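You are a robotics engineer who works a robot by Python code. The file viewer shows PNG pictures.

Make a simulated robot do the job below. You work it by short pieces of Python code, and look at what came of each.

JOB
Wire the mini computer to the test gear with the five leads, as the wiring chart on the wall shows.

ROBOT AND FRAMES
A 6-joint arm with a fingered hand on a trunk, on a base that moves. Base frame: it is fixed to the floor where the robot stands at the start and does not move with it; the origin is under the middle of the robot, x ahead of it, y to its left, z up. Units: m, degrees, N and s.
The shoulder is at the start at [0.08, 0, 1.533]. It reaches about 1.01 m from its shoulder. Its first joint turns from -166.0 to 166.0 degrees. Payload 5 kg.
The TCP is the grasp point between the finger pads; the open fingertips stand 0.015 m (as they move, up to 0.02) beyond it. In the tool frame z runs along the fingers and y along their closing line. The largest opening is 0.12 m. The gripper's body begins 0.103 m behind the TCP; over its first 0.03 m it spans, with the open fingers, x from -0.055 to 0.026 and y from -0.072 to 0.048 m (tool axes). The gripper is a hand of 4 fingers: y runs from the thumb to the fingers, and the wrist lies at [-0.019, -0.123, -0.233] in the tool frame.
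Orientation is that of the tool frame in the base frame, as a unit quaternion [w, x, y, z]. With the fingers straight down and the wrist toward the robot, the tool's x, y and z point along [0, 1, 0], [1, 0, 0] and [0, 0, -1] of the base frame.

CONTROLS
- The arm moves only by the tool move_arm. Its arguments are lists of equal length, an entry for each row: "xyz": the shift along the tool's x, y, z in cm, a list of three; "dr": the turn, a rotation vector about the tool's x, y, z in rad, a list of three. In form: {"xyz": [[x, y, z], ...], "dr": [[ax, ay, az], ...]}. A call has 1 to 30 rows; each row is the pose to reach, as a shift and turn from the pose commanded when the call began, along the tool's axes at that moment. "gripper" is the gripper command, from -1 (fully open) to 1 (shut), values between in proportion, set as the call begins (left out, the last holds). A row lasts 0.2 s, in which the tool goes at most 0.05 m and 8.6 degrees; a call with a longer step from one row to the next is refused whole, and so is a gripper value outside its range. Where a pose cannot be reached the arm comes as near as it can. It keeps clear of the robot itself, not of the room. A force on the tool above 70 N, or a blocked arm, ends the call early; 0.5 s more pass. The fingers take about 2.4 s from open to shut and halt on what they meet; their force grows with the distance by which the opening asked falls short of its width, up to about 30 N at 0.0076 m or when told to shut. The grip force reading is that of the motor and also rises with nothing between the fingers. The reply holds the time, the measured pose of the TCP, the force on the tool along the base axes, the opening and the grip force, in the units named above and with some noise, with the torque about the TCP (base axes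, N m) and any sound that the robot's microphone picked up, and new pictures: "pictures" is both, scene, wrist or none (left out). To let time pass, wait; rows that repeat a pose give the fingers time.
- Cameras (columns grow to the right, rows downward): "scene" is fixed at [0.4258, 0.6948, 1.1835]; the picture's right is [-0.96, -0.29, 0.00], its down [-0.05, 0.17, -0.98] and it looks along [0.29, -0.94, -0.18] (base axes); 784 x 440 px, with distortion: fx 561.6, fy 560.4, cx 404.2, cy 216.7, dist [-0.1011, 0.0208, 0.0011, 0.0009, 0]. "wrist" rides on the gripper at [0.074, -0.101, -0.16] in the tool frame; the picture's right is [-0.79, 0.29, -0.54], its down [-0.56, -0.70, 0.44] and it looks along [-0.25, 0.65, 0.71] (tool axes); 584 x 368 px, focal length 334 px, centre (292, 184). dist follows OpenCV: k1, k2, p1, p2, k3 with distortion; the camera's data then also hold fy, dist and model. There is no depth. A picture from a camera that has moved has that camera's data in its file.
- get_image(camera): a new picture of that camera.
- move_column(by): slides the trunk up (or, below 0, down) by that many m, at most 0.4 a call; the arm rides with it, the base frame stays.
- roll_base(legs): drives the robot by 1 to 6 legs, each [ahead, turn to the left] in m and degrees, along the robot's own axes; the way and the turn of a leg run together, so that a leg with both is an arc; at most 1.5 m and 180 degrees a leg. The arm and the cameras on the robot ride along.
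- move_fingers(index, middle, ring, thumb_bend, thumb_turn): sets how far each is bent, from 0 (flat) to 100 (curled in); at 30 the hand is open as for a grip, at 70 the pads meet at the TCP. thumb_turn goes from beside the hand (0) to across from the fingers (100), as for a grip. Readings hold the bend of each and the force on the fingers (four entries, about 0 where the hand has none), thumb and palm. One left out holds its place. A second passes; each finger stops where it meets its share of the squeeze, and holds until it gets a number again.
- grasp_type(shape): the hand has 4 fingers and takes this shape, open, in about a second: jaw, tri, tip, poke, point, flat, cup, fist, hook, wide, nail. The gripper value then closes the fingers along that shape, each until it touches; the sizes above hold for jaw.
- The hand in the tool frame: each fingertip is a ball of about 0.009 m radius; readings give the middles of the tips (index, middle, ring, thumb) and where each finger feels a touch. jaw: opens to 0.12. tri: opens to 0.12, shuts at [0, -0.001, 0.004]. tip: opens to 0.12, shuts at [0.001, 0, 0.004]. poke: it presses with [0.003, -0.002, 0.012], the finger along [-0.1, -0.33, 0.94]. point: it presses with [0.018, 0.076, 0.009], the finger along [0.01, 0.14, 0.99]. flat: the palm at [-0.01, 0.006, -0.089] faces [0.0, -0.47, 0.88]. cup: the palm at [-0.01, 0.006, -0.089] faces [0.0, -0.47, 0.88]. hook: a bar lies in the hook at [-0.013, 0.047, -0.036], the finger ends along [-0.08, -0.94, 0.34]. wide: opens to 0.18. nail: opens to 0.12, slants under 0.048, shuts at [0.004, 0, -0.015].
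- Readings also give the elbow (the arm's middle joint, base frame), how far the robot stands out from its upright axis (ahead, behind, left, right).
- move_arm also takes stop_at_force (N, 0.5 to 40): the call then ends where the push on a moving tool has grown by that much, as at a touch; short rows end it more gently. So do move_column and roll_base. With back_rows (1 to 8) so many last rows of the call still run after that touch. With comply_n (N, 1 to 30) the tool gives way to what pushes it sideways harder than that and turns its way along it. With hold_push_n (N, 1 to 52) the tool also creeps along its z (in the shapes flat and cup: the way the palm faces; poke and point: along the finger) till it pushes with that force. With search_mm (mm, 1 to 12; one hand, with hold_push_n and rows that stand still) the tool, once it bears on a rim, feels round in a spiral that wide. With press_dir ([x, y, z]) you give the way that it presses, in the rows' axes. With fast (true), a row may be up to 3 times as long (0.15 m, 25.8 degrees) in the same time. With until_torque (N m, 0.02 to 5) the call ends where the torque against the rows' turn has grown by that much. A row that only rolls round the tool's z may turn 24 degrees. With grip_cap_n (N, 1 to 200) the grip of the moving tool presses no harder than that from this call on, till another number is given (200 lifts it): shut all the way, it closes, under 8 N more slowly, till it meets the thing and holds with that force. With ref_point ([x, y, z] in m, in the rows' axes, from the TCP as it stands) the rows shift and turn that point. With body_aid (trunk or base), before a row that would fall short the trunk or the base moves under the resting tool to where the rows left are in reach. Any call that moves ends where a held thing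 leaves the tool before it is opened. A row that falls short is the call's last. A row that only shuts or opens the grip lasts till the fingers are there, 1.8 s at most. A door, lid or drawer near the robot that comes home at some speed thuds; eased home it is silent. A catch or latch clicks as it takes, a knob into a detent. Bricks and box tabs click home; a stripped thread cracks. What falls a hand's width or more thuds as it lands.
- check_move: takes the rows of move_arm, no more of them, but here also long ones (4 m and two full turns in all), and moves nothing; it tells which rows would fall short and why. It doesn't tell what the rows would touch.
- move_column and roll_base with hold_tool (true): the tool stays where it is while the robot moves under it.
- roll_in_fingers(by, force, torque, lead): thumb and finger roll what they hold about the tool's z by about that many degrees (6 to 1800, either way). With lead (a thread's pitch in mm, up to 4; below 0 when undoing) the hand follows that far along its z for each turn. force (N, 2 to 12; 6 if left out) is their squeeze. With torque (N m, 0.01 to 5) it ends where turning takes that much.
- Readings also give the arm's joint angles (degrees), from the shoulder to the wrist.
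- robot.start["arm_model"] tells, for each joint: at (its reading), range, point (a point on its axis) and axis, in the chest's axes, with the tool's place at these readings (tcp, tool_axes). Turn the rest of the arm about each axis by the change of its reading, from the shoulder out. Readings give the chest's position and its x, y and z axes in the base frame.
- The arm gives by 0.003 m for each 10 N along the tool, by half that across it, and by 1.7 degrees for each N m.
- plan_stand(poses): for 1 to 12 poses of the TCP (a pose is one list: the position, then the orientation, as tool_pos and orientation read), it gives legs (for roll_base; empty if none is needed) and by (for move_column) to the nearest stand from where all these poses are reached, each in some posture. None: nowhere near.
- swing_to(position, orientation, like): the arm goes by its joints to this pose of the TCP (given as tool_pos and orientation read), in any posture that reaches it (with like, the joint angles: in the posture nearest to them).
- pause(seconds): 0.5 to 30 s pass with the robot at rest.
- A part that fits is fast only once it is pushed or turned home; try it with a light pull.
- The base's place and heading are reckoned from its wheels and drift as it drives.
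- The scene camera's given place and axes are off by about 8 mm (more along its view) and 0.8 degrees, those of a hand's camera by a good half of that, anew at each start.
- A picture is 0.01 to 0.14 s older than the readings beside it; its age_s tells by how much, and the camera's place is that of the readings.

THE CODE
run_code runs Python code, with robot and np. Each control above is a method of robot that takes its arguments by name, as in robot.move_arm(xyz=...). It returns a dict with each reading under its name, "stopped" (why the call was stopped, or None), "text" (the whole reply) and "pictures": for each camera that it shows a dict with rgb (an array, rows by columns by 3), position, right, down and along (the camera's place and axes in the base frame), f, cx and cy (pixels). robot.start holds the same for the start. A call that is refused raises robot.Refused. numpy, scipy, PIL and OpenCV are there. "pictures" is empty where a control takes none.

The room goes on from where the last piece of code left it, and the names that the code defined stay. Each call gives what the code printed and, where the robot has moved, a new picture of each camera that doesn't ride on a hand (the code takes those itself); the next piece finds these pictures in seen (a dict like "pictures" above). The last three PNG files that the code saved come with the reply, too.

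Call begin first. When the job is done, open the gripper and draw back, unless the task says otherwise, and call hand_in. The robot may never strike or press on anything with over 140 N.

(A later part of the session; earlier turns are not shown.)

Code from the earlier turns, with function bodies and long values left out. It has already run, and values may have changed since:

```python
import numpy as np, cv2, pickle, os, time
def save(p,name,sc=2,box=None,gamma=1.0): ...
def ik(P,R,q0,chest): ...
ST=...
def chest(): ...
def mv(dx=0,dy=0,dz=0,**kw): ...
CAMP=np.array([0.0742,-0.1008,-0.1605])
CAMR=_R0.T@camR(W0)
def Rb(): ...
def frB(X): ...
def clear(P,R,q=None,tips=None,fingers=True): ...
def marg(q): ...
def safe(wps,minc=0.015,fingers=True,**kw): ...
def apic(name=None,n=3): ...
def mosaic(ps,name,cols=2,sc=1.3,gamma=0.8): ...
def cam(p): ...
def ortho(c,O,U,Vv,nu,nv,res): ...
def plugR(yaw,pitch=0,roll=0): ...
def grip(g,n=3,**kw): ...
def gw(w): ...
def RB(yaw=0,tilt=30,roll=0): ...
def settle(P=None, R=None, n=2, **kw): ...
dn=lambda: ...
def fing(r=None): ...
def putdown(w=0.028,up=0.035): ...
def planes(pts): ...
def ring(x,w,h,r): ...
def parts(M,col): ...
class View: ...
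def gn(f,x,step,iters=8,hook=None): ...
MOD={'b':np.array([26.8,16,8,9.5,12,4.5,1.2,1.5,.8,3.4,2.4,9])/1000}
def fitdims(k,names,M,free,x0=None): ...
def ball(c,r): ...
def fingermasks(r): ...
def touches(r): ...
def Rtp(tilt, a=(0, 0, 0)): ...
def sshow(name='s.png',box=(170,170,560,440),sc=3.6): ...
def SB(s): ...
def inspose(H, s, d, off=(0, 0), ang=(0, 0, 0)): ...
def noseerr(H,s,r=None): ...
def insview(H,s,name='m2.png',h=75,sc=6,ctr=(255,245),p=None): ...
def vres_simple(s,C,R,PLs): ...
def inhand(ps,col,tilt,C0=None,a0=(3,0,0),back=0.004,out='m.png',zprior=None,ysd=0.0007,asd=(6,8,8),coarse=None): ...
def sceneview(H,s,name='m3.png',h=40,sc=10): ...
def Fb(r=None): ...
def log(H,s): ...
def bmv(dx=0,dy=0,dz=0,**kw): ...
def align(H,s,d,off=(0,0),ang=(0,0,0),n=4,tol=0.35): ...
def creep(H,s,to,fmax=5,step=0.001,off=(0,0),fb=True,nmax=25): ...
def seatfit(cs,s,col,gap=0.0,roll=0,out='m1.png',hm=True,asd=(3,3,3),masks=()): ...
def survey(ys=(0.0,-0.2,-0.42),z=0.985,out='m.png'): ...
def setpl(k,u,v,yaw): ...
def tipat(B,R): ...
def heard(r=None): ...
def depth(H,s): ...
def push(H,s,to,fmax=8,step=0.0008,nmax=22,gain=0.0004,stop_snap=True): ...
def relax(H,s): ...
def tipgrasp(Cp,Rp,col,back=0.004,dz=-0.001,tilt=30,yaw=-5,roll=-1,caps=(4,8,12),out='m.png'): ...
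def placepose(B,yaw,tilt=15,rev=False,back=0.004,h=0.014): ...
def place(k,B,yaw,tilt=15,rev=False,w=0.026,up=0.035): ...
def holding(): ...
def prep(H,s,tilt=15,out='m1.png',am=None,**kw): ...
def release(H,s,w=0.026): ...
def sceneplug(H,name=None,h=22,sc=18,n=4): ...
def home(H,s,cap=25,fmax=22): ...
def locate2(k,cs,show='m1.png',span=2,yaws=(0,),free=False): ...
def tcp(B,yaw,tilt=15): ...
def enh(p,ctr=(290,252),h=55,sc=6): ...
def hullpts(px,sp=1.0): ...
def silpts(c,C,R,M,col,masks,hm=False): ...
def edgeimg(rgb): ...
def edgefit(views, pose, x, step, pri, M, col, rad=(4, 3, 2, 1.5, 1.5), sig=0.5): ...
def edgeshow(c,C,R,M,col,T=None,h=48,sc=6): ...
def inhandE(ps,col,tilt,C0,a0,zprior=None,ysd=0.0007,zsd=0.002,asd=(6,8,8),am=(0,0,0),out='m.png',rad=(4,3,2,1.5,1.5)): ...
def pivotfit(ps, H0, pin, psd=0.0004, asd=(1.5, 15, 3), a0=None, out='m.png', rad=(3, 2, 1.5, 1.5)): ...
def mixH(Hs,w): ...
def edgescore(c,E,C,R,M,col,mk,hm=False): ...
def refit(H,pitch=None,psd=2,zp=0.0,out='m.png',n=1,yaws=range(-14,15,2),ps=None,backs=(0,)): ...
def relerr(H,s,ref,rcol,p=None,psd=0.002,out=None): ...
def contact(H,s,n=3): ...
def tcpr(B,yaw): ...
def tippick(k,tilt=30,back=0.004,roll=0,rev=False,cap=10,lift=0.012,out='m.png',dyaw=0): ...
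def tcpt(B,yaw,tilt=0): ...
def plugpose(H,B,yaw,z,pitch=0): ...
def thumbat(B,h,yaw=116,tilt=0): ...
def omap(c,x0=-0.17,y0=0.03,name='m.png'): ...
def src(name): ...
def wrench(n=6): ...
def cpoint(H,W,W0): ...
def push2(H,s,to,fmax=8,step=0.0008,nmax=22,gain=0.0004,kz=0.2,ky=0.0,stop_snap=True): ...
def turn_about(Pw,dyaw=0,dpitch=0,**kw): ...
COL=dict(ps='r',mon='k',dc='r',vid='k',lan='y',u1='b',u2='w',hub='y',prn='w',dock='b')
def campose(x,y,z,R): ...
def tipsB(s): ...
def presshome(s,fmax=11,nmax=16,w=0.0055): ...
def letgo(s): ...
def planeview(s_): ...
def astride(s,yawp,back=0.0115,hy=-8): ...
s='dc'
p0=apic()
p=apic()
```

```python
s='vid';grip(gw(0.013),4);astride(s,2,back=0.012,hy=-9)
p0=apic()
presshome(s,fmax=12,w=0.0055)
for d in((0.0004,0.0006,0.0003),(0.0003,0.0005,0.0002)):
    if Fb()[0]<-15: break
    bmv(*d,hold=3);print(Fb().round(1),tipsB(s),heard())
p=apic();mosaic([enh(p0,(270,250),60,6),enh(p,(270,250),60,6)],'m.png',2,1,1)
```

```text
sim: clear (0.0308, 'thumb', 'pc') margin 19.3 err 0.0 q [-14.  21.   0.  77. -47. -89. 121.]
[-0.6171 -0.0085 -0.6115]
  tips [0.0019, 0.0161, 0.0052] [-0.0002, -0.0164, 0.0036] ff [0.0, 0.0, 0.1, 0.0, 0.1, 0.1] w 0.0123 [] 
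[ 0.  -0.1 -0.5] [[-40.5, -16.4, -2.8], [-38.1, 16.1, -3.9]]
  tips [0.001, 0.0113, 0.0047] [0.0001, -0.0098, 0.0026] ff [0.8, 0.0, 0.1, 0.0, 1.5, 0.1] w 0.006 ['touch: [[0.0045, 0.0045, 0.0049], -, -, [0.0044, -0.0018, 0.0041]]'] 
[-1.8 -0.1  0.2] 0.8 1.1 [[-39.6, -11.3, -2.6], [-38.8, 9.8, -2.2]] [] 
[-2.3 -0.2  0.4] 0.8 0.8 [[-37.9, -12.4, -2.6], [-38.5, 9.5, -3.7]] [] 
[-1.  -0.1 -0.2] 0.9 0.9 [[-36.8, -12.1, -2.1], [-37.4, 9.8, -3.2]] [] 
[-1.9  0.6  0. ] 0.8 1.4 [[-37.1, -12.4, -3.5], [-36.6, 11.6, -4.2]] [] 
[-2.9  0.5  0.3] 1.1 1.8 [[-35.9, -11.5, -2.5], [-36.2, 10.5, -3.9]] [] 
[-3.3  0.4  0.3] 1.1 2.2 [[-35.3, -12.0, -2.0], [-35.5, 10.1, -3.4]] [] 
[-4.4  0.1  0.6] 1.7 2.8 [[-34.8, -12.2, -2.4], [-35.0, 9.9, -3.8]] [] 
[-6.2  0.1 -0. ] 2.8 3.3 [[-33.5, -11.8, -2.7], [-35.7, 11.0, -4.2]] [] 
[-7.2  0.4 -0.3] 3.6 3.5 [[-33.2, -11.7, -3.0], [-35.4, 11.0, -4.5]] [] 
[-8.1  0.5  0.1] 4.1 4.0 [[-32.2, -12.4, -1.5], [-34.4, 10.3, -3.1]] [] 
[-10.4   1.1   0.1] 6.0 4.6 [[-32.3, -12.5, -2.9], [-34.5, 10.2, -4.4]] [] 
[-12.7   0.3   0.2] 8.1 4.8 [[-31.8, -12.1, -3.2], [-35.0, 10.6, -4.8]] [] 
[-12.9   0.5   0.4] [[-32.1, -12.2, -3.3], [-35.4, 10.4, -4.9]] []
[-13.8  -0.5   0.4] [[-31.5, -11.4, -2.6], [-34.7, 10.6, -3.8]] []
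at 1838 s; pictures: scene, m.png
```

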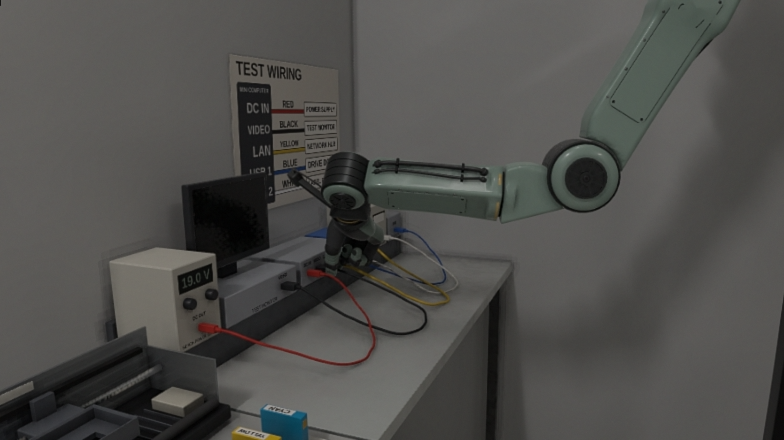

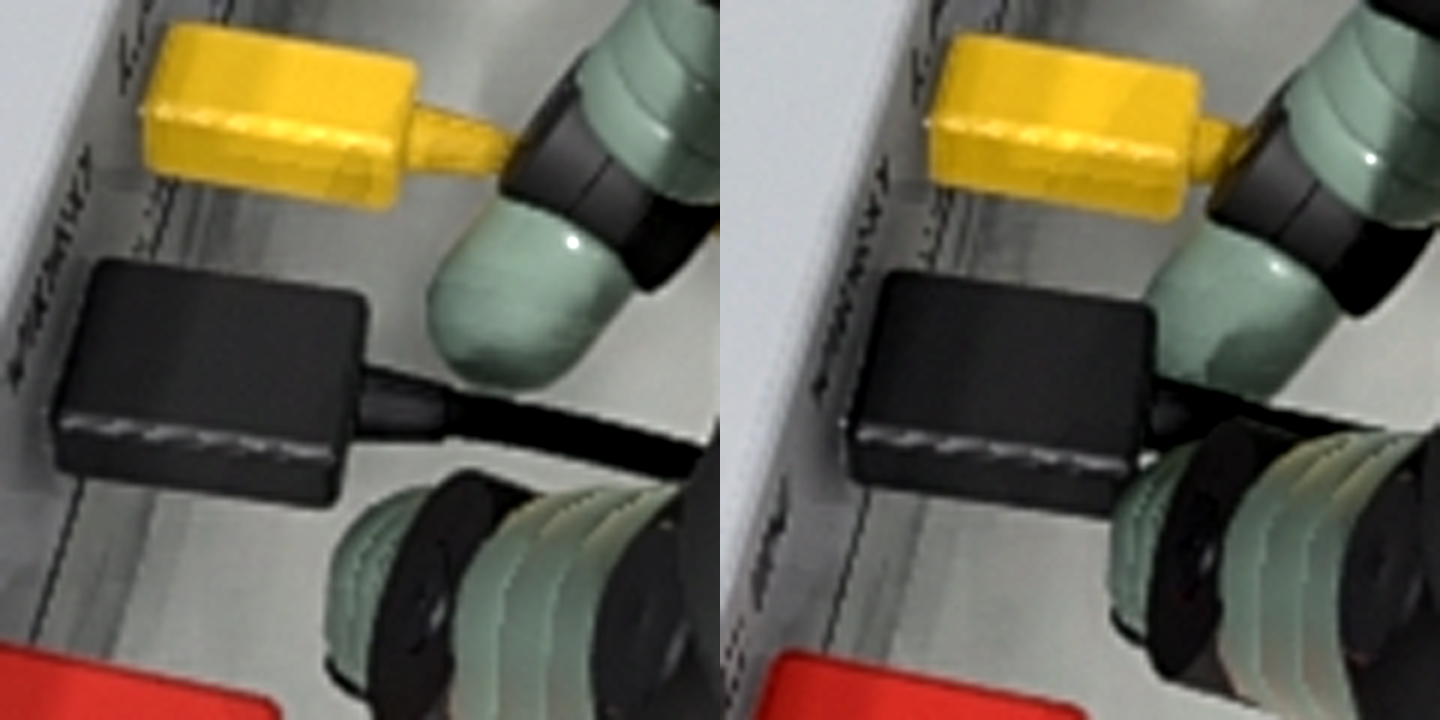

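```python
for d in((0.0002,0.0007,0.0005),(0.0001,0.0006,0.0004)):
    bmv(*d,hold=3);print(Fb().round(1),tipsB(s),heard())
    if Fb()[1]<-2: break
letgo(s)
s='mon';grip(gw(0.013),4);astride(s,-3,back=0.012,hy=-5)
z=np.mean(tipsB(s),0)[2];bmv(0,0,-z*0.0008,hold=2)
p0=apic()
presshome(s,fmax=12,w=0.0055)
for d in((0.0004,-0.0004,0.0002),(0.0003,-0.0004,0.0002)):
    if Fb()[0]<-15: break
    bmv(*d,hold=3);print(Fb().round(1),tipsB(s),heard())
p=apic();mosaic([enh(p0,(270,250),60,6),enh(p,(270,250),60,6)],'m.png',2,1,1)
```

```text
[-14.   -0.8   0.2] [[-31.7, -10.5, -3.1], [-34.9, 11.5, -4.4]] []
[-14.4  -0.9   0.4] [[-32.0, -12.8, -2.9], [-34.6, 11.3, -4.2]] []
[-0.7 -0.3  0.1] [0.1, 0.1, 0.0, 0.1, 0.1, 0.0]
sim: clear (0.0305, 'thumb', 'monb') margin 17.3 err 0.0 q [-25.  26.   0.  69. -48. -93. 128.]
[ 0.3639 -0.0254 -0.4633]
  tips [0.0021, 0.0153, 0.0054] [0.0003, -0.0162, 0.0043] ff [0.1, 0.0, 0.1, 0.1, 0.1, 0.1] w 0.011 [] 
[-0.1 -0.  -0.1] [[-38.5, -12.9, 0.3], [-38.1, 18.7, -0.6]]
  tips [0.0022, 0.01, 0.0044] [-0.0001, -0.0125, 0.0026] ff [1.6, 0.0, 0.1, 0.0, 1.6, 0.1] w 0.0063 ['touch: [[0.0032, 0.0014, 0.0056], -, -, [0.0024, -0.0036, 0.0063]]'] 
[-1.7  0.2  0.4] 1.0 1.1 [[-37.6, -7.9, 1.7], [-38.8, 14.4, 0.3]] [] 
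[-2.6  0.2  0.1] 1.9 0.9 [[-36.9, -8.7, 1.2], [-38.1, 13.6, -0.2]] [] 
[-3.2 -0.7  0.3] 3.3 0.7 [[-36.4, -9.2, 1.7], [-37.0, 14.0, 0.3]] [] 
[-4.4 -0.4 -0.2] 4.1 0.6 [[-36.2, -9.1, 1.5], [-36.8, 14.1, 0.1]] [] 
[-5.5 -0.2  0.3] 5.5 0.8 [[-36.2, -8.9, 0.4], [-36.8, 14.3, -1.0]] [] 
[-7.  -0.3  0.6] 6.2 1.2 [[-35.9, -9.8, -0.1], [-36.5, 13.4, -1.5]] [] 
[-8.4 -1.3  0.3] 7.5 1.3 [[-35.3, -9.5, 0.6], [-35.9, 13.7, -0.8]] [] 
[-9.8 -1.7  0.3] 8.9 1.5 [[-34.0, -9.3, -2.0], [-35.8, 13.6, -1.5]] [] 
[-10.9  -1.8   0.3] 9.2 1.6 [[-32.7, -9.6, -0.6], [-34.5, 13.3, -0.1]] [] 
[-13.6  -0.5   1.3] 11.7 2.4 [[-32.4, -10.3, -1.1], [-34.2, 12.6, -0.5]] [] 
[-13.2  -0.5   1.2] [[-32.4, -10.3, -1.1], [-34.2, 12.6, -0.5]] []
[-15.2   0.5   1.7] [[-32.8, -10.9, 0.6], [-33.5, 11.7, 0.3]] []
at 1865 s; pictures: scene, m.png
```

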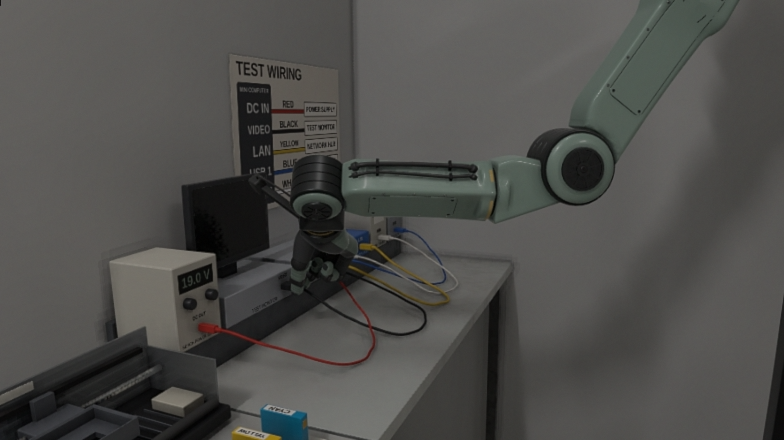

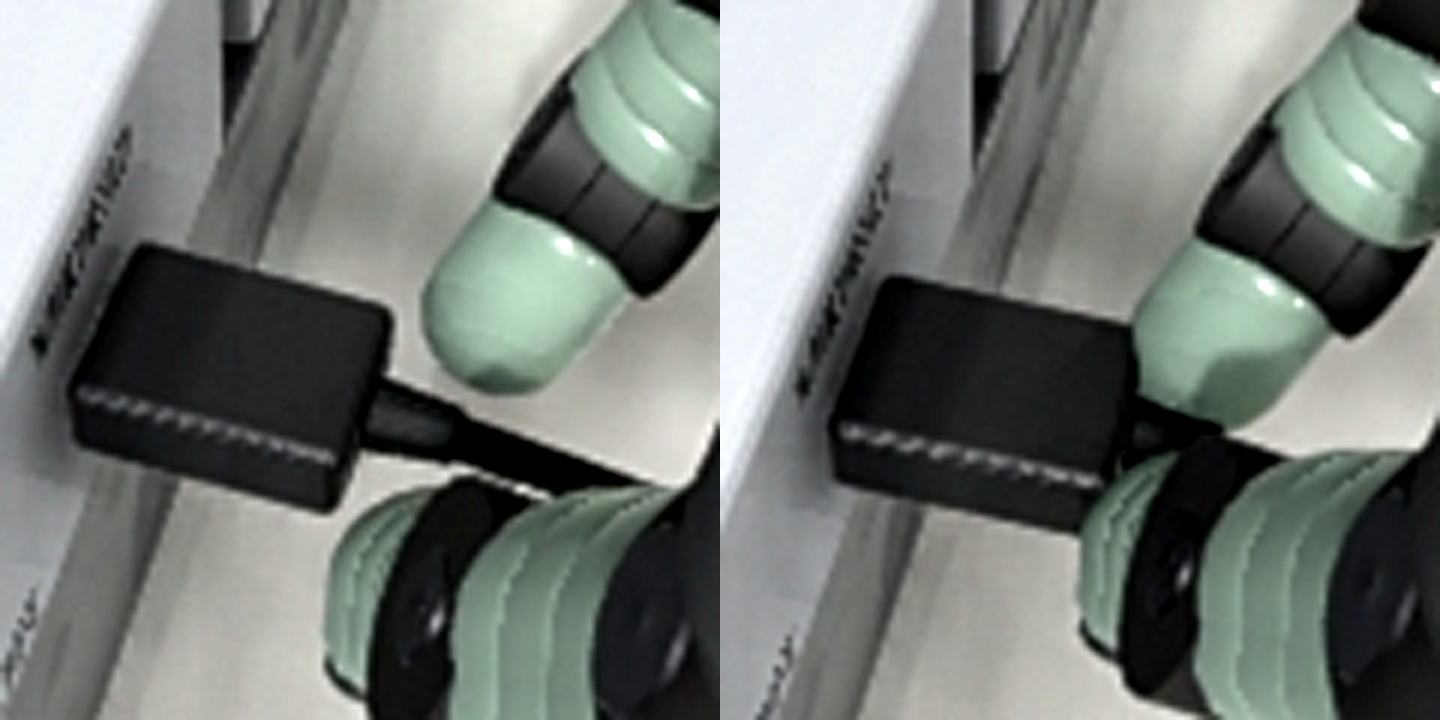

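```python
letgo(s);grip(gw(0.02),3)
def planeview(s_,zc=1.133,dy=0.125,R=None,xc=-0.001,via=[]):
    y=SB(s_)[1];R=RB(-2,14) if R is None else R
    safe(via+[campose(xc,y+dy,zc,R)],quiet=True,hold=2,minc=0.012)
    c=cam(apic(n=4));O=frB(SB(s_)+[0.012,0.02,0.002]);im=ortho(c,O,Rb()@[-1,0,0],Rb()@[0,-1,0],450,400,0.0001)
    im=(255*(im/255.)**0.6).astype(np.uint8).copy();cv2.putText(im,s_,(5,25),0,0.9,(0,255,0),2)
    for x in range(0,450,10): cv2.line(im,(x,385),(x,399),(0,255,0))
    return im
L=[planeview(k) for k in('mon','dc','vid','lan','u1','u2')]
mosaic(L,'m.png',3,1,1)
mv(dz=0.05,quiet=True)
L2=[]
for k,dy in(('hub',0.15),('prn',0.15),('dock',0.10)):
    try: L2.append(planeview(k,1.19,dy,xc=-0.004))
    except Exception as e: print(k,e)
mosaic(L2,'m1.png',3,1,1)
```

```text
[-0.2 -0.1  0.1] [0.0, 0.0, 0.0, 0.0, 0.1, 0.0]
sim: clear (0.0394, 'thumb', 'monb') margin 9.8 err 0.0 q [ -23.   36.    0.   66.  -40. -105.  112.]
sim: clear (0.0383, 'idx', 'pc') margin 10.2 err 0.0 q [ -16.   31.    0.   75.  -40. -103.  103.]
sim: clear (0.0375, 'thumb', 'pc') margin 13.0 err 0.0 q [ -12.   30.    0.   77.  -40. -102.  100.]
sim: clear (0.0375, 'thumb', 'pc') margin 14.5 err 0.0 q [  -9.   29.    0.   79.  -40. -101.   97.]
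sim: clear (0.0375, 'thumb', 'pc') margin 16.2 err 0.0 q [ -5.  28.   0.  81. -39. -99.  94.]
sim: clear (0.0375, 'thumb', 'pc') margin 18.1 err 0.0 q [ -2.  27.   0.  81. -38. -97.  91.]
sim: clear (0.082, 'thumb', 'pc') margin 13.6 err 0.0 q [   4.   29.    0.   88.  -38. -100.   81.]
sim: clear (0.0419, 'idx', 'prn') margin 16.9 err 0.0 q [ 15.  31.   0.  85. -34. -94.  75.]
sim: clear (0.0062, 'pip', 'side') margin 23.7 err 0.0 q [ 28.  38.   0.  72. -28. -82.  67.]
dock unsafe path
at 1883 s; pictures: scene, m.png, m1.png
```

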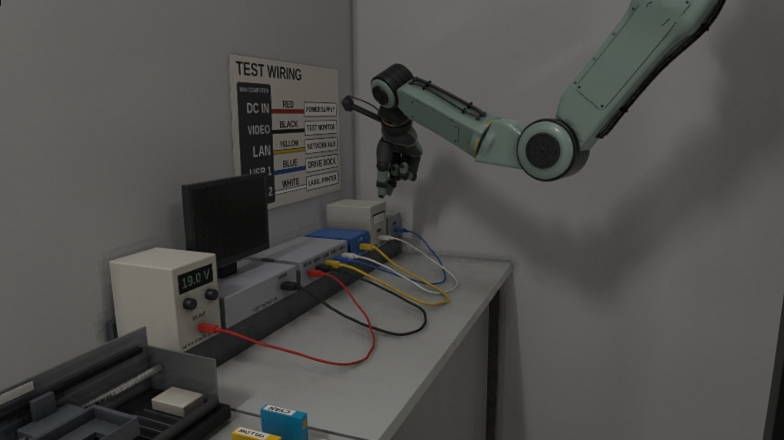

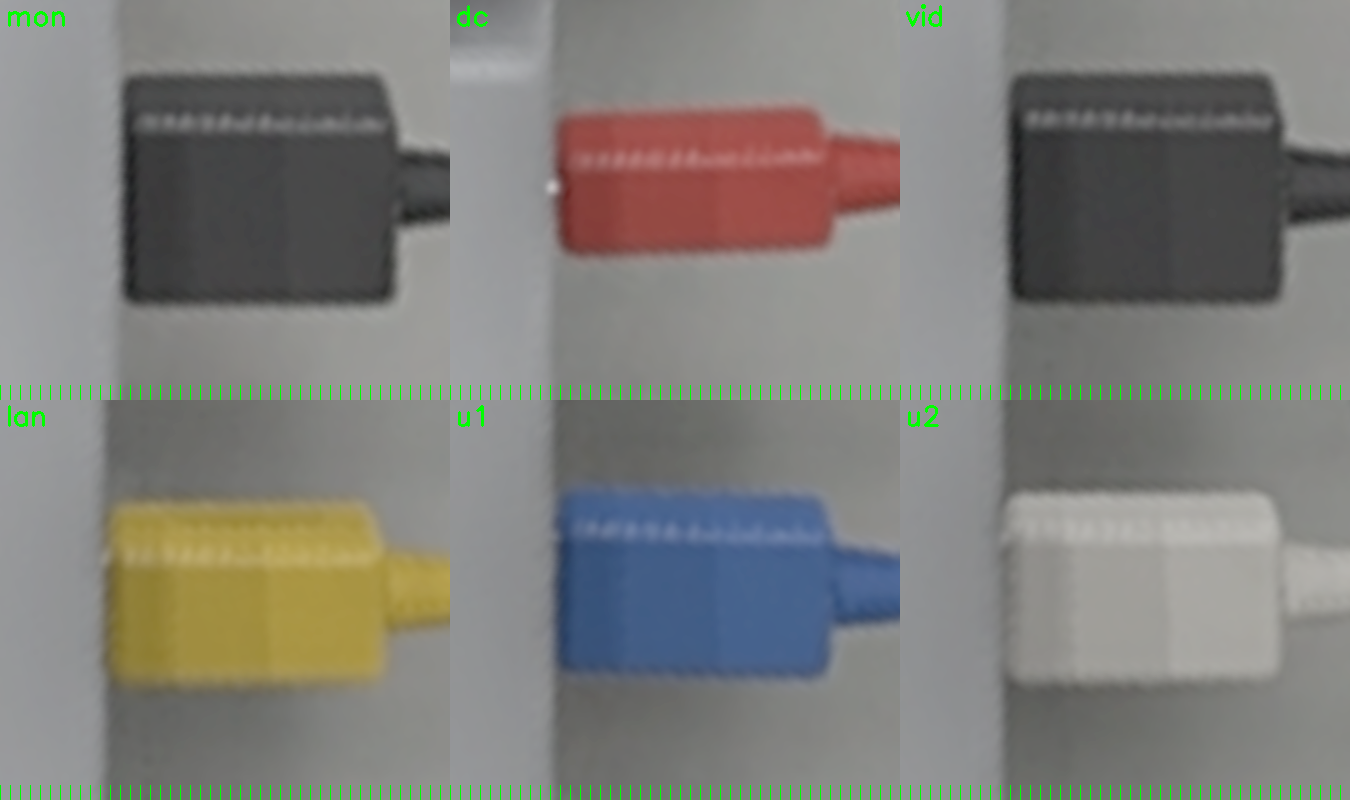

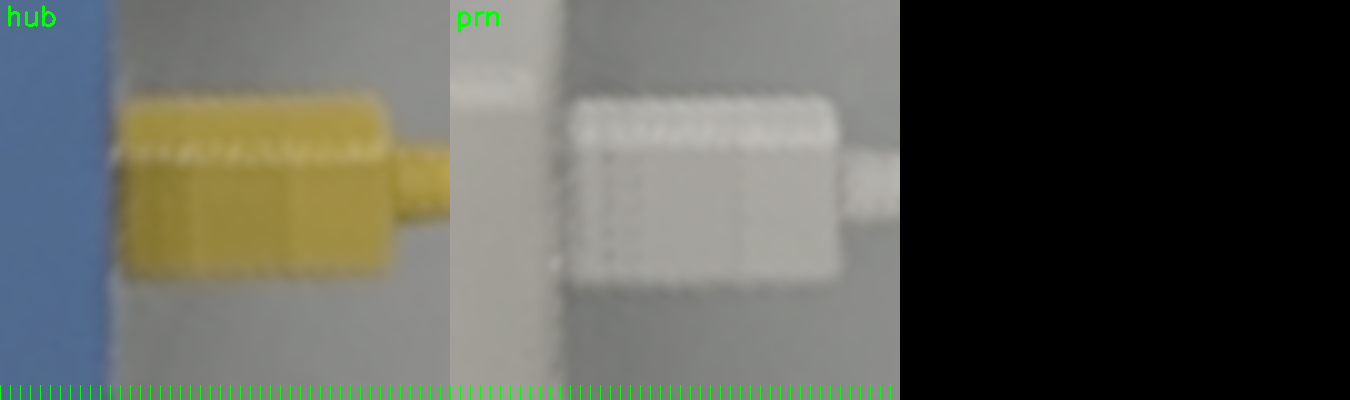

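```python
L3=[]
try: L3.append(planeview('dock',1.19,0.19,RB(8,14),xc=-0.004))
except Exception as e: print(e)
safe([(frB((-0.11,-0.55,1.01)),RB(10,42))],quiet=True,hold=2)
c=cam(apic());save(c['rgb'],'m2.png',2)
for k in('prn','dock'): seatfit([c],k,COL[k],psd=0.001,out=None)
safe([(frB((-0.16,-0.25,1.03)),RB(25,35)),(frB((-0.15,-0.03,1.0)),RB(50,30))],quiet=True,hold=2)
c=cam(apic());seatfit([c],'ps','r',psd=0.001,out=None);save(c['rgb'],'m.png',2)
try:
    L3.append(planeview('ps',1.17,0.0,RB(45,10),xc=-0.02))
except Exception as e: print(e)
mosaic(L3,'m1.png',3,1,1)
```

```text
sim: clear (0.0281, 'idx', 'prn') margin 26.0 err 0.0 q [ 22.  34.   0.  80. -26. -84.  62.]
sim: clear (0.0466, 'idx', 'prn') margin 35.5 err 0.0 q [ 32.   8.   0. 108.  -7. -63.  65.]
seat prn front [-1.4  0.3  0.8] ypr [0.3 0.  1.3]
seat dock front [-0.6  0.6  0.2] ypr [-3.4  3.5 -1.1]
sim: clear (0.1038, 'idx', 'prn') margin 19.1 err 0.0 q [-29.   5.   0. 116. -26. -82.  75.]
seat ps front [ 0.4 -0.1 -0.2] ypr [-0.   0.9  3.7]
sim: clear (-0.0065, 'pip', 'mon') margin 27.6 err 0.0 q [-24.  37.   0.  71. -31. -86.  69.]
unsafe path
at 1890 s; pictures: scene, m2.png, m.png, m1.png
```

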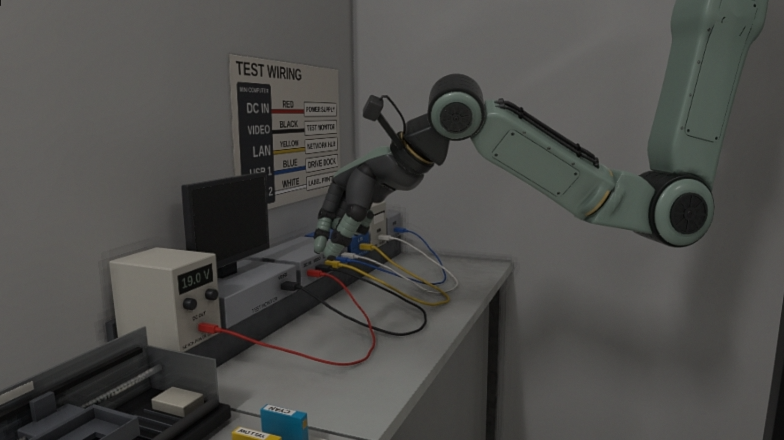

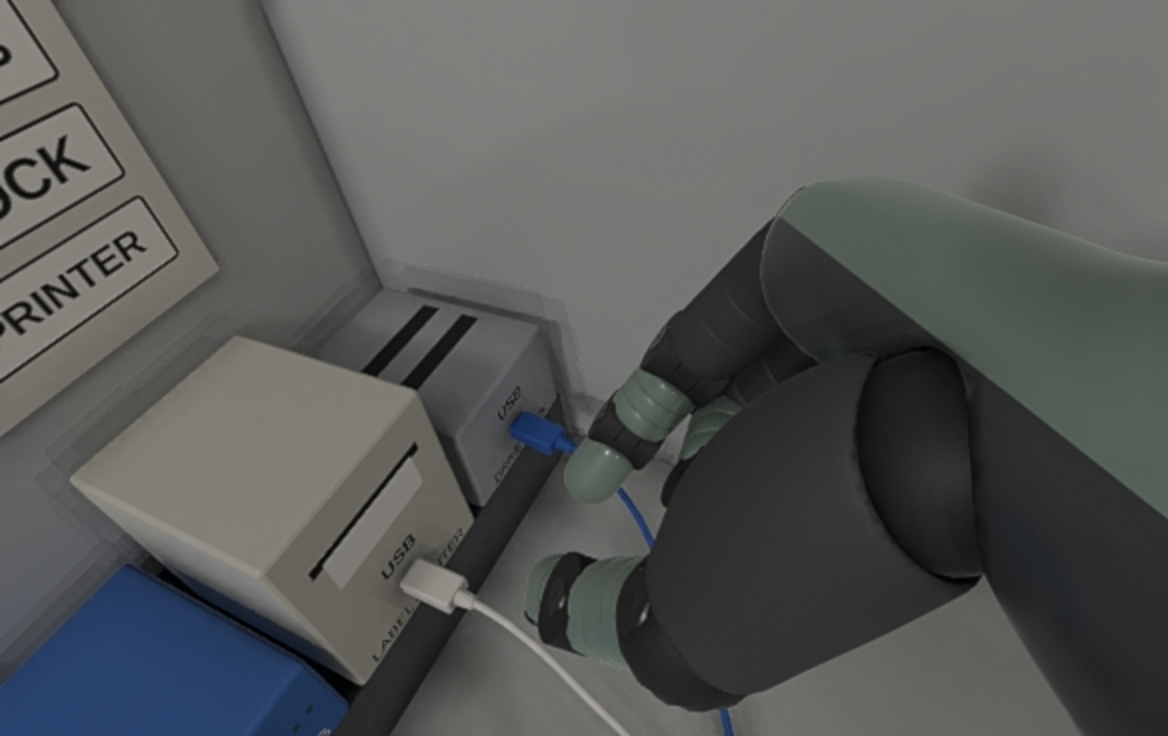

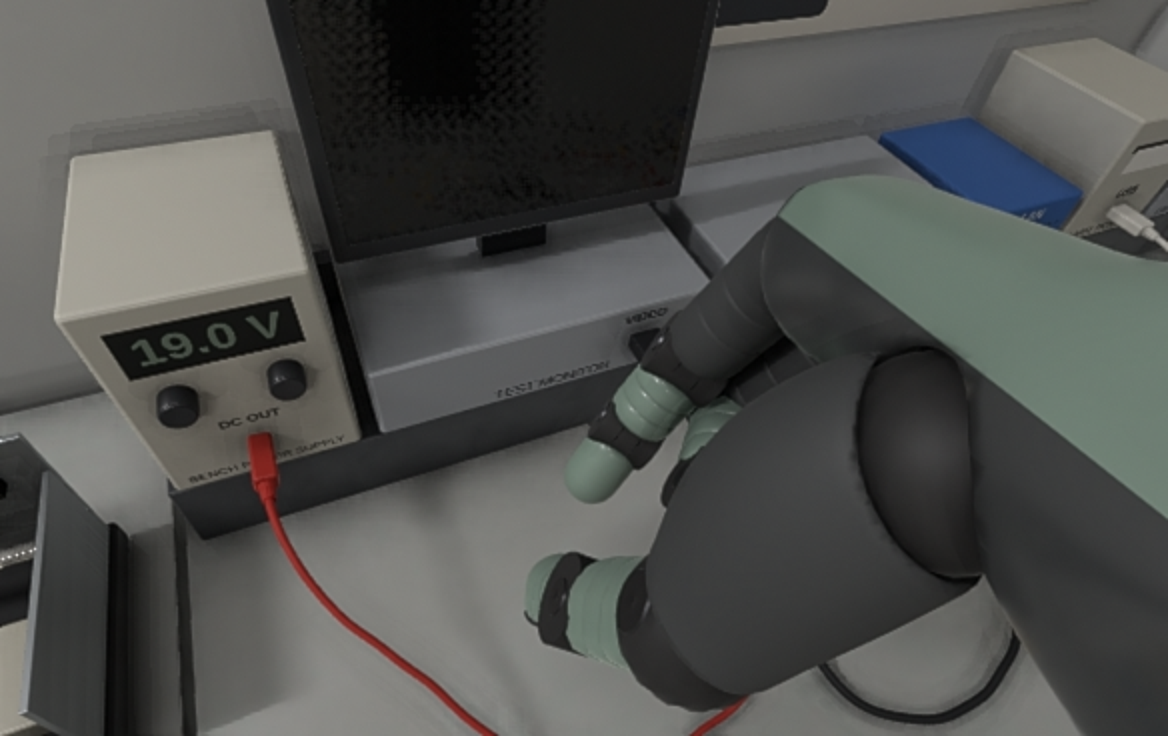

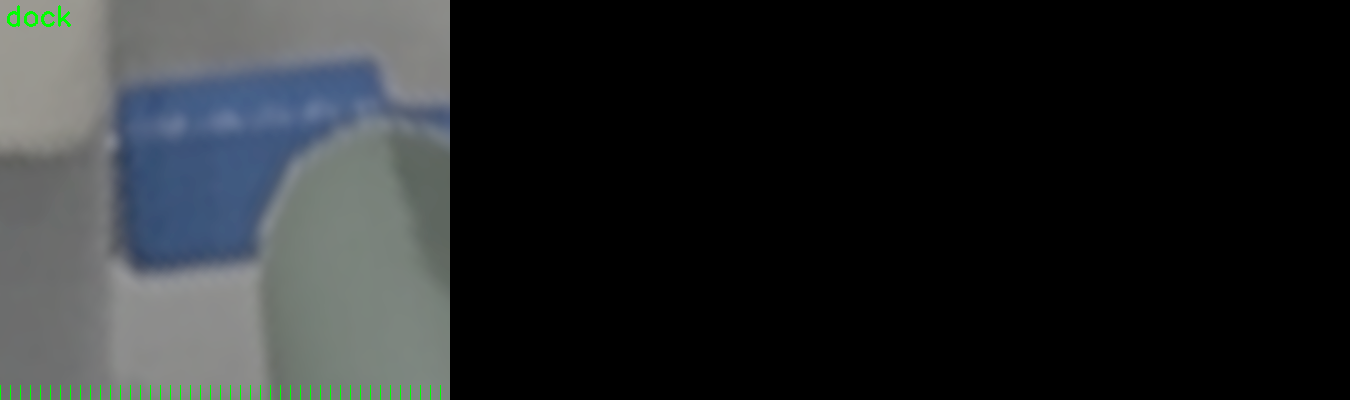

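```python
grip(gw(0.013),4)
s='dock';S=SB(s)+[0.001,0.0008,0.0];B=S+plugR(-4,3,0)@[-0.0276-0.012,0,0]
t=np.array(ST.last['fingertips']);m=(t[0]+t[3])/2
for hy in(-5,-9):
  for ro in(-8,-2,6):
    R=RB(hy,30,ro);P=frB(B)-R@m;q,e=ik(P,R,[30,15,0,90,-15,-65,75],chest());print(hy,ro,q.round(0),round(e,4),clear(P,R,q),clear(P+Rb()@[0.007,0,0],R,q))
```

```text
-5 -8 [ 27.  26.   0.  64. -40. -52.  92.] 0.0 (0.0185, 'pip', 'side') (0.0185, 'pip', 'side')
-5 -2 [ 29.  27.   0.  65. -32. -55.  87.] 0.0 (0.014, 'pip', 'side') (0.014, 'pip', 'side')
-5 6 [ 31.  29.   0.  65. -21. -58.  82.] 0.0 (0.0034, 'mcp', 'side') (0.0034, 'mcp', 'side')
-9 -8 [ 26.  28.   0.  62. -43. -55.  97.] 0.0 (0.0198, 'pip', 'side') (0.0198, 'pip', 'side')
-9 -2 [ 28.  28.   0.  63. -35. -57.  93.] 0.0 (0.0154, 'pip', 'side') (0.0154, 'pip', 'side')
-9 6 [ 30.  30.   0.  64. -25. -60.  88.] 0.0 (0.0065, 'mcp', 'side') (0.0065, 'mcp', 'side')
at 1891 s; pictures: scene
```

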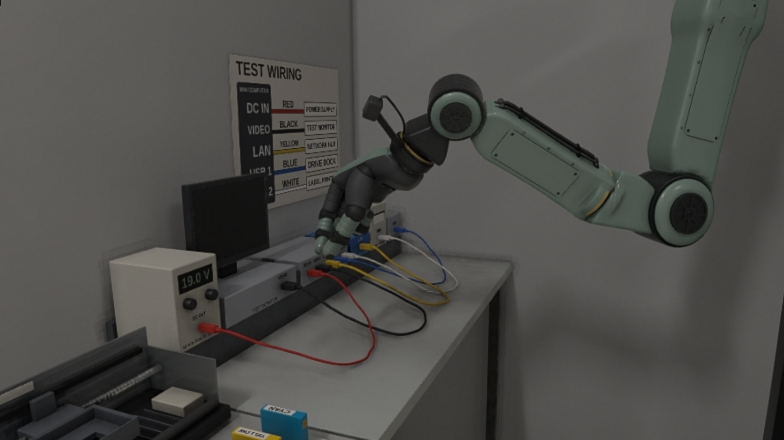

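```python
safe([(frB((-0.16,-0.25,1.02)),RB(20,32)),(frB((-0.10,-0.62,0.99)),RB(-5,30,-2))],quiet=True,hold=1)
astride('dock',-4,back=0.012,hy=-6)
z=np.mean(tipsB(s),0)[2];bmv(0,0,(-1.0-z)*0.0008,hold=2);print(tipsB(s))
p0=apic();save(enh(p0,(280,250),70,6),'m.png',1)
```

```text
sim: clear (0.0415, 'pip', 'side') margin 21.6 err 0.0 q [ 29.  19.   0.  94. -26. -73.  76.]
sim: clear (0.0143, 'pip', 'side') margin 47.3 err 0.0 q [ 29.  27.   0.  68. -31. -58.  87.]
[-1.6014 -0.7261 -0.1046]
  tips [0.0019, 0.0152, 0.0046] [0.0, -0.0165, 0.0028] ff [0.0, 0.0, 0.0, 0.1, 0.0, 0.1] w 0.0122 [] 
[-0.3  0.8  0. ] [[-40.5, -13.2, 0.4], [-39.6, 18.6, -0.1]]
[[-39.8, -13.6, -0.3], [-38.9, 18.1, -0.9]]
at 1902 s; pictures: scene, m.png
```

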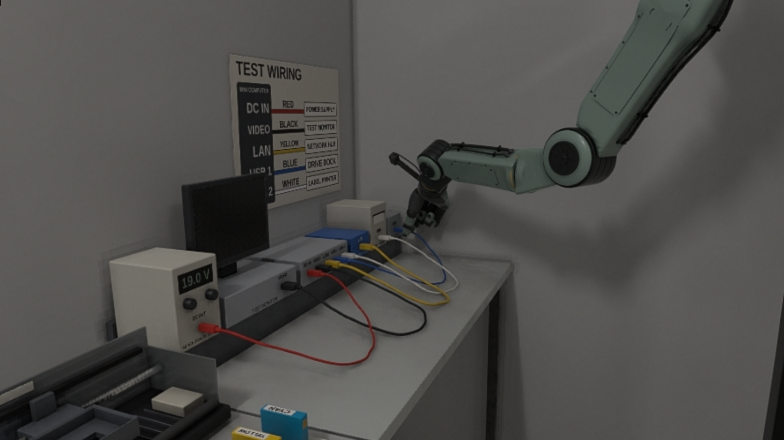

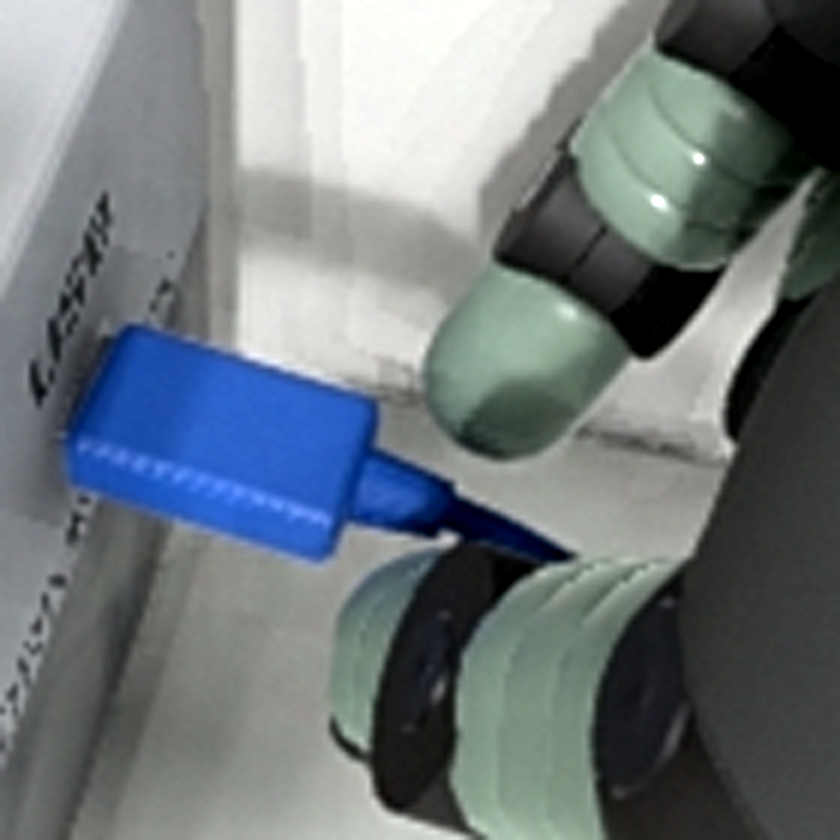

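```python
presshome(s,fmax=11,w=0.0055)
for d in((0.0004,-0.0007,0.0005),(0.0003,-0.0007,0.0004),(0.0002,-0.0005,0.0002)):
    if Fb()[0]<-15: break
    bmv(*d,hold=3);print(Fb().round(1),tipsB(s),heard())
p=apic();mosaic([enh(p0,(270,250),60,6),enh(p,(270,250),60,6)],'m.png',2,1,1)
```

```text
tips [0.0023, 0.0126, 0.0047] [0.0001, -0.0126, 0.0041] ff [0.0, 0.0, 0.0, 0.1, 0.0, 0.0] w 0.0049 [] 
[-0.3 -0.3  0.2] 0.0 0.1 [[-38.3, -10.6, -0.1], [-37.8, 14.6, -1.6]] [] 
[-0.2 -0.2 -0.2] 0.2 0.1 [[-36.5, -10.0, 0.3], [-36.0, 15.2, -1.2]] [] 
[-0.9 -0.7 -0.1] 0.8 0.0 [[-36.1, -9.3, -0.8], [-35.6, 15.9, -2.3]] [] 
[-0.6 -0.5  0.2] 0.8 0.0 [[-36.1, -9.3, -0.8], [-35.6, 16.0, -2.3]] [] 
[-2.   0.   0.1] 1.8 0.2 [[-35.2, -9.8, -0.5], [-34.7, 15.4, -2.0]] [] 
[-2.7 -0.2  0.2] 2.2 0.3 [[-35.2, -9.8, -0.5], [-34.6, 15.4, -1.9]] [] 
[-5.8 -0.2  0.1] 4.8 0.5 [[-34.4, -10.5, -1.6], [-34.0, 15.6, -1.1]] [] 
[-6.5 -0.5  0.1] 5.6 1.0 [[-33.9, -11.2, -1.5], [-33.4, 15.0, -1.0]] [] 
[-8.1 -0.8  0.2] 6.2 1.9 [[-32.8, -10.1, -1.3], [-31.7, 14.8, -3.3]] [] 
[-8.4 -0.9 -0.1] 7.1 1.9 [[-32.7, -10.5, -1.6], [-33.1, 15.1, -1.2]] [] 
[-10.6  -1.3   0.8] 8.1 3.0 [[-32.7, -10.8, -1.9], [-32.6, 14.7, -2.7]] [] 
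[-10.7  -1.3   0.7] 8.4 3.0 [[-32.5, -12.5, -1.1], [-32.1, 14.4, -1.9]] [] 
[-12.5  -1.5   0.8] 9.3 4.1 [[-31.8, -11.8, -1.7], [-31.9, 14.3, -2.3]] [] 
[-12.8  -1.2   0.8] [[-30.8, -12.5, -1.0], [-30.8, 13.0, -1.9]] []
[-13.7  -0.5   0.8] [[-31.2, -13.0, -1.7], [-30.4, 12.7, -2.9]] []
[-13.6  -0.3   0.4] [[-30.5, -13.5, -0.6], [-30.1, 13.5, -1.6]] []
at 1916 s; pictures: scene, m.png
```

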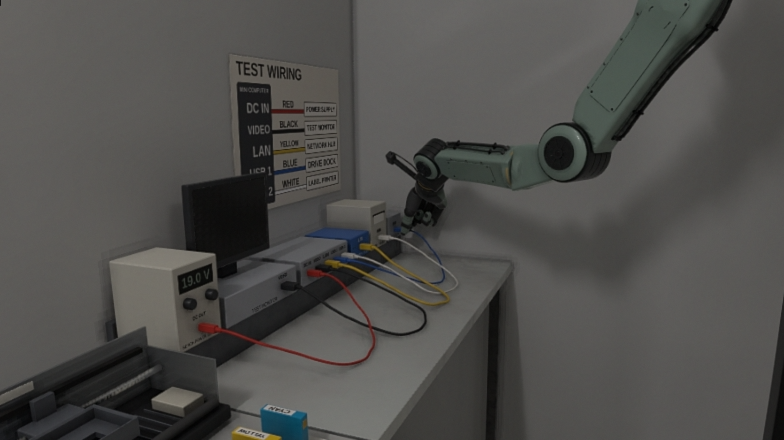

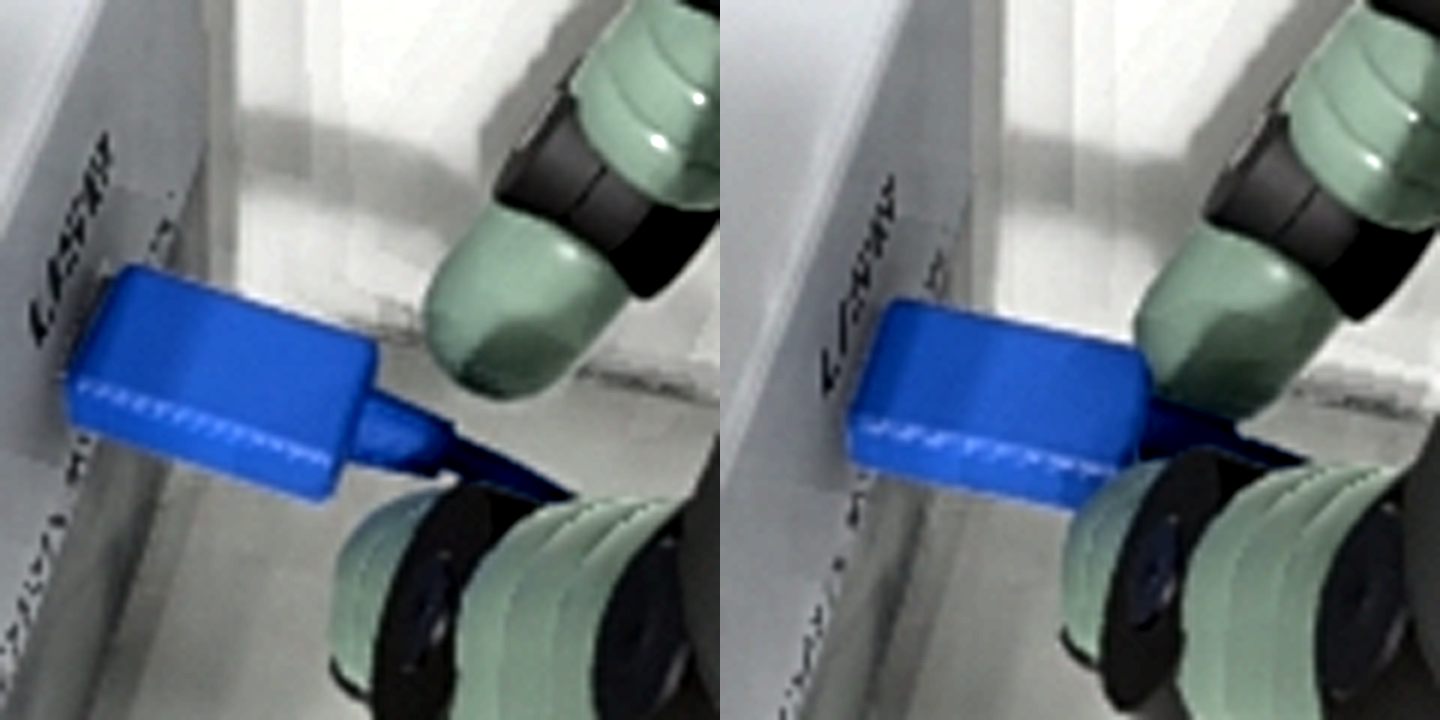

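```python
letgo(s)
s='prn';grip(gw(0.013),4);astride(s,0,back=0.012,hy=-7)
z=np.mean(tipsB(s),0)[2];bmv(0,0,(0-z)*0.0008,hold=2);print(tipsB(s))
p0=apic()
presshome(s,fmax=11.5,w=0.005)
p=apic();mosaic([enh(p0,(270,250),60,6),enh(p,(270,250),60,6)],'m.png',2,1,1)
```

```text
[-0.3 -0.1  0.1] [0.1, 0.0, 0.1, 0.0, 0.1, 0.1]
sim: clear (0.0305, 'thumb', 'prn') margin 44.0 err 0.0 q [ 19.  21.   0.  77. -36. -66.  94.]
[ 0.0322  0.2373 -0.0148]
  tips [0.0023, 0.016, 0.0058] [-0.0002, -0.0173, 0.0031] ff [0.1, 0.0, 0.0, 0.0, 0.0, 0.0] w 0.0138 [] 
[0.2 0.5 0.7] [[-38.9, -15.7, 0.4], [-38.3, 17.8, 0.1]]
[[-38.6, -15.8, 1.2], [-38.1, 17.7, 0.8]]
  tips [0.0018, 0.0091, 0.0057] [-0.0004, -0.0107, 0.0029] ff [1.1, 0.1, 0.1, 0.1, 0.4, 0.0] w 0.0037 ['touch: [[0.0029, 0.0019, 0.0087], -, -, [0.0017, -0.0024, 0.0082]]'] 
[-1.2 -0.5  0.7] 1.1 0.2 [[-38.2, -9.9, 0.8], [-38.5, 12.5, 0.7]] [] 
[-1.7 -1.1  0.2] 1.2 0.3 [[-37.8, -10.1, 1.3], [-38.1, 12.2, 1.2]] [] 
[-1.5 -0.2  0.2] 1.2 0.8 [[-36.0, -11.5, 1.7], [-36.3, 10.8, 1.6]] [] 
[-1.9 -0.2  0.1] 1.7 0.8 [[-35.4, -11.1, 2.0], [-36.3, 11.1, 0.9]] [] 
[-4.1 -0.5  0.7] 3.0 1.5 [[-34.1, -11.3, 1.4], [-35.0, 10.8, 0.3]] [] 
[-4.9 -0.4  0.4] 3.5 1.8 [[-33.8, -11.5, 0.9], [-34.8, 10.7, -0.1]] [] 
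[-6.8 -0.1  0.6] 4.8 2.4 [[-33.8, -11.4, 0.6], [-34.7, 10.8, -0.4]] [] 
[-7.2  0.   0.5] 5.2 2.5 [[-33.0, -11.6, 1.6], [-33.9, 10.5, 0.6]] [] 
[-9.1  0.   0.8] 6.5 2.7 [[-33.2, -12.5, 1.4], [-34.7, 10.0, 0.1]] [] 
[-11.4  -0.3   1.2] 7.9 3.0 [[-32.4, -12.3, 2.4], [-32.9, 10.8, 0.7]] [] 
[-12.3  -0.4   1.2] 9.0 3.0 [[-31.2, -13.5, 0.4], [-32.9, 10.5, 0.8]] []
at 1941 s; pictures: scene, m.png
```

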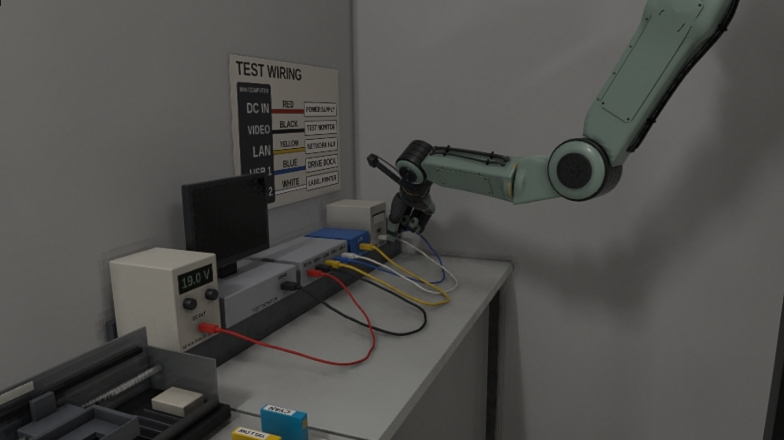

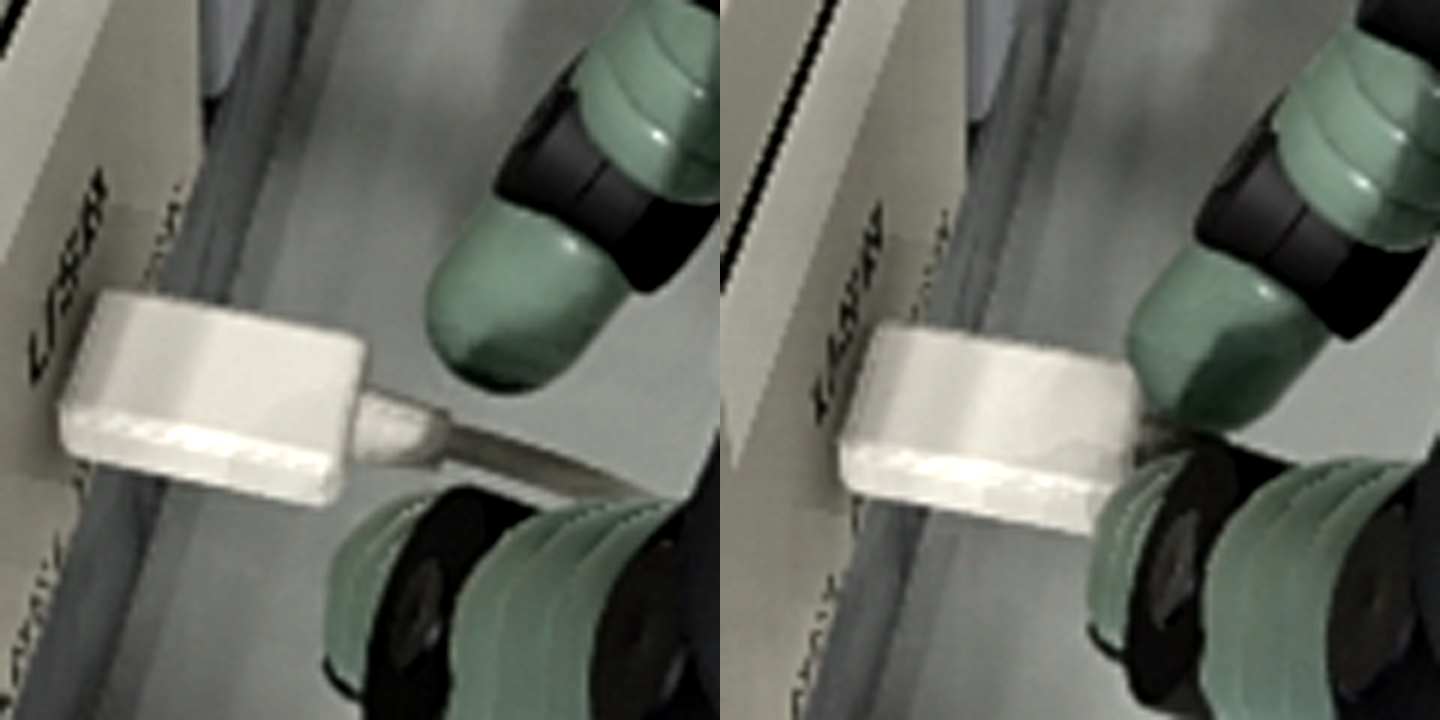

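```python
letgo(s)
safe([(frB((-0.09,-0.55,1.03)),RB(0,22))],quiet=True)
L3=[planeview('dock',1.19,0.20,RB(4,14),xc=-0.004)]
mosaic(L3,'m1.png',3,1,1)
cand=[]
for yw in(10,25,40):
  for tl in(10,20,30):
    for xc in(-0.01,-0.03,-0.05):
      for yc in(0.07,0.11,0.15):
        R=RB(yw,tl);P,_=campose(xc,yc,1.15,R)
        d=(R@CAMR).T@(frB(SB('ps'))-(P+R@CAMP));u=292+334*d[0]/d[2];v=184+334*d[1]/d[2]
        if not(20<u<230 and 20<v<345): continue
        q,e=ik(P,R,[-35,30,0,70,-35,-90,90],chest());cl=clear(P,R,q)
        if e<0.001 and cl[0]>0.02 and marg(q)>4: print(yw,tl,xc,yc,round(u),round(v),q.round(0),cl)
```

```text
[-0.4  0.2 -0.1] [0.1, 0.0, 0.1, 0.0, 0.0, 0.1]
sim: clear (0.05, 'thumb', 'prn') margin 26.6 err 0.0 q [ 22.  23.   0.  99. -27. -88.  69.]
sim: clear (0.0323, 'idx', 'prn') margin 27.1 err 0.0 q [ 20.  33.   0.  81. -29. -87.  66.]
10 10 -0.01 0.15 190 297 [ -35.   50.    0.   44.  -38. -101.  114.] (0.0203, 'dip', 'ps')
10 10 -0.03 0.11 125 330 [ -33.   41.    0.   61.  -39. -106.  108.] (0.0484, 'thumb', 'knob1')
10 10 -0.03 0.15 167 281 [ -36.   46.    0.   52.  -38. -105.  113.] (0.0397, 'idx', 'knob1')
10 10 -0.05 0.11 100 312 [ -34.   38.    0.   66.  -40. -109.  107.] (0.0652, 'thumb', 'knob1')
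10 10 -0.05 0.15 145 265 [ -37.   43.    0.   58.  -39. -108.  112.] (0.0562, 'idx', 'knob1')
10 20 -0.05 0.11 163 342 [ -34.   37.    0.   66.  -42. -100.  114.] (0.0359, 'thumb', 'knob1')
10 20 -0.05 0.15 200 293 [-37.  41.   0.  58. -42. -99. 119.] (0.028, 'idx', 'knob1')
25 10 -0.03 0.11 147 332 [-31.  39.   0.  65. -38. -97.  93.] (0.027, 'thumb', 'ps')
25 10 -0.05 0.11 129 308 [ -32.   36.    0.   70.  -39. -100.   93.] (0.0452, 'idx', 'ps')
25 10 -0.05 0.15 179 272 [-35.  40.   0.  63. -39. -99.  97.] (0.0257, 'dip', 'ps')
40 10 -0.05 0.07 89 339 [-26.  32.   0.  77. -34. -90.  75.] (0.0369, 'pip', 'mon')
40 10 -0.05 0.11 155 310 [-29.  35.   0.  72. -35. -90.  79.] (0.022, 'thumb', 'ps')
at 1950 s; pictures: scene, m1.png
```

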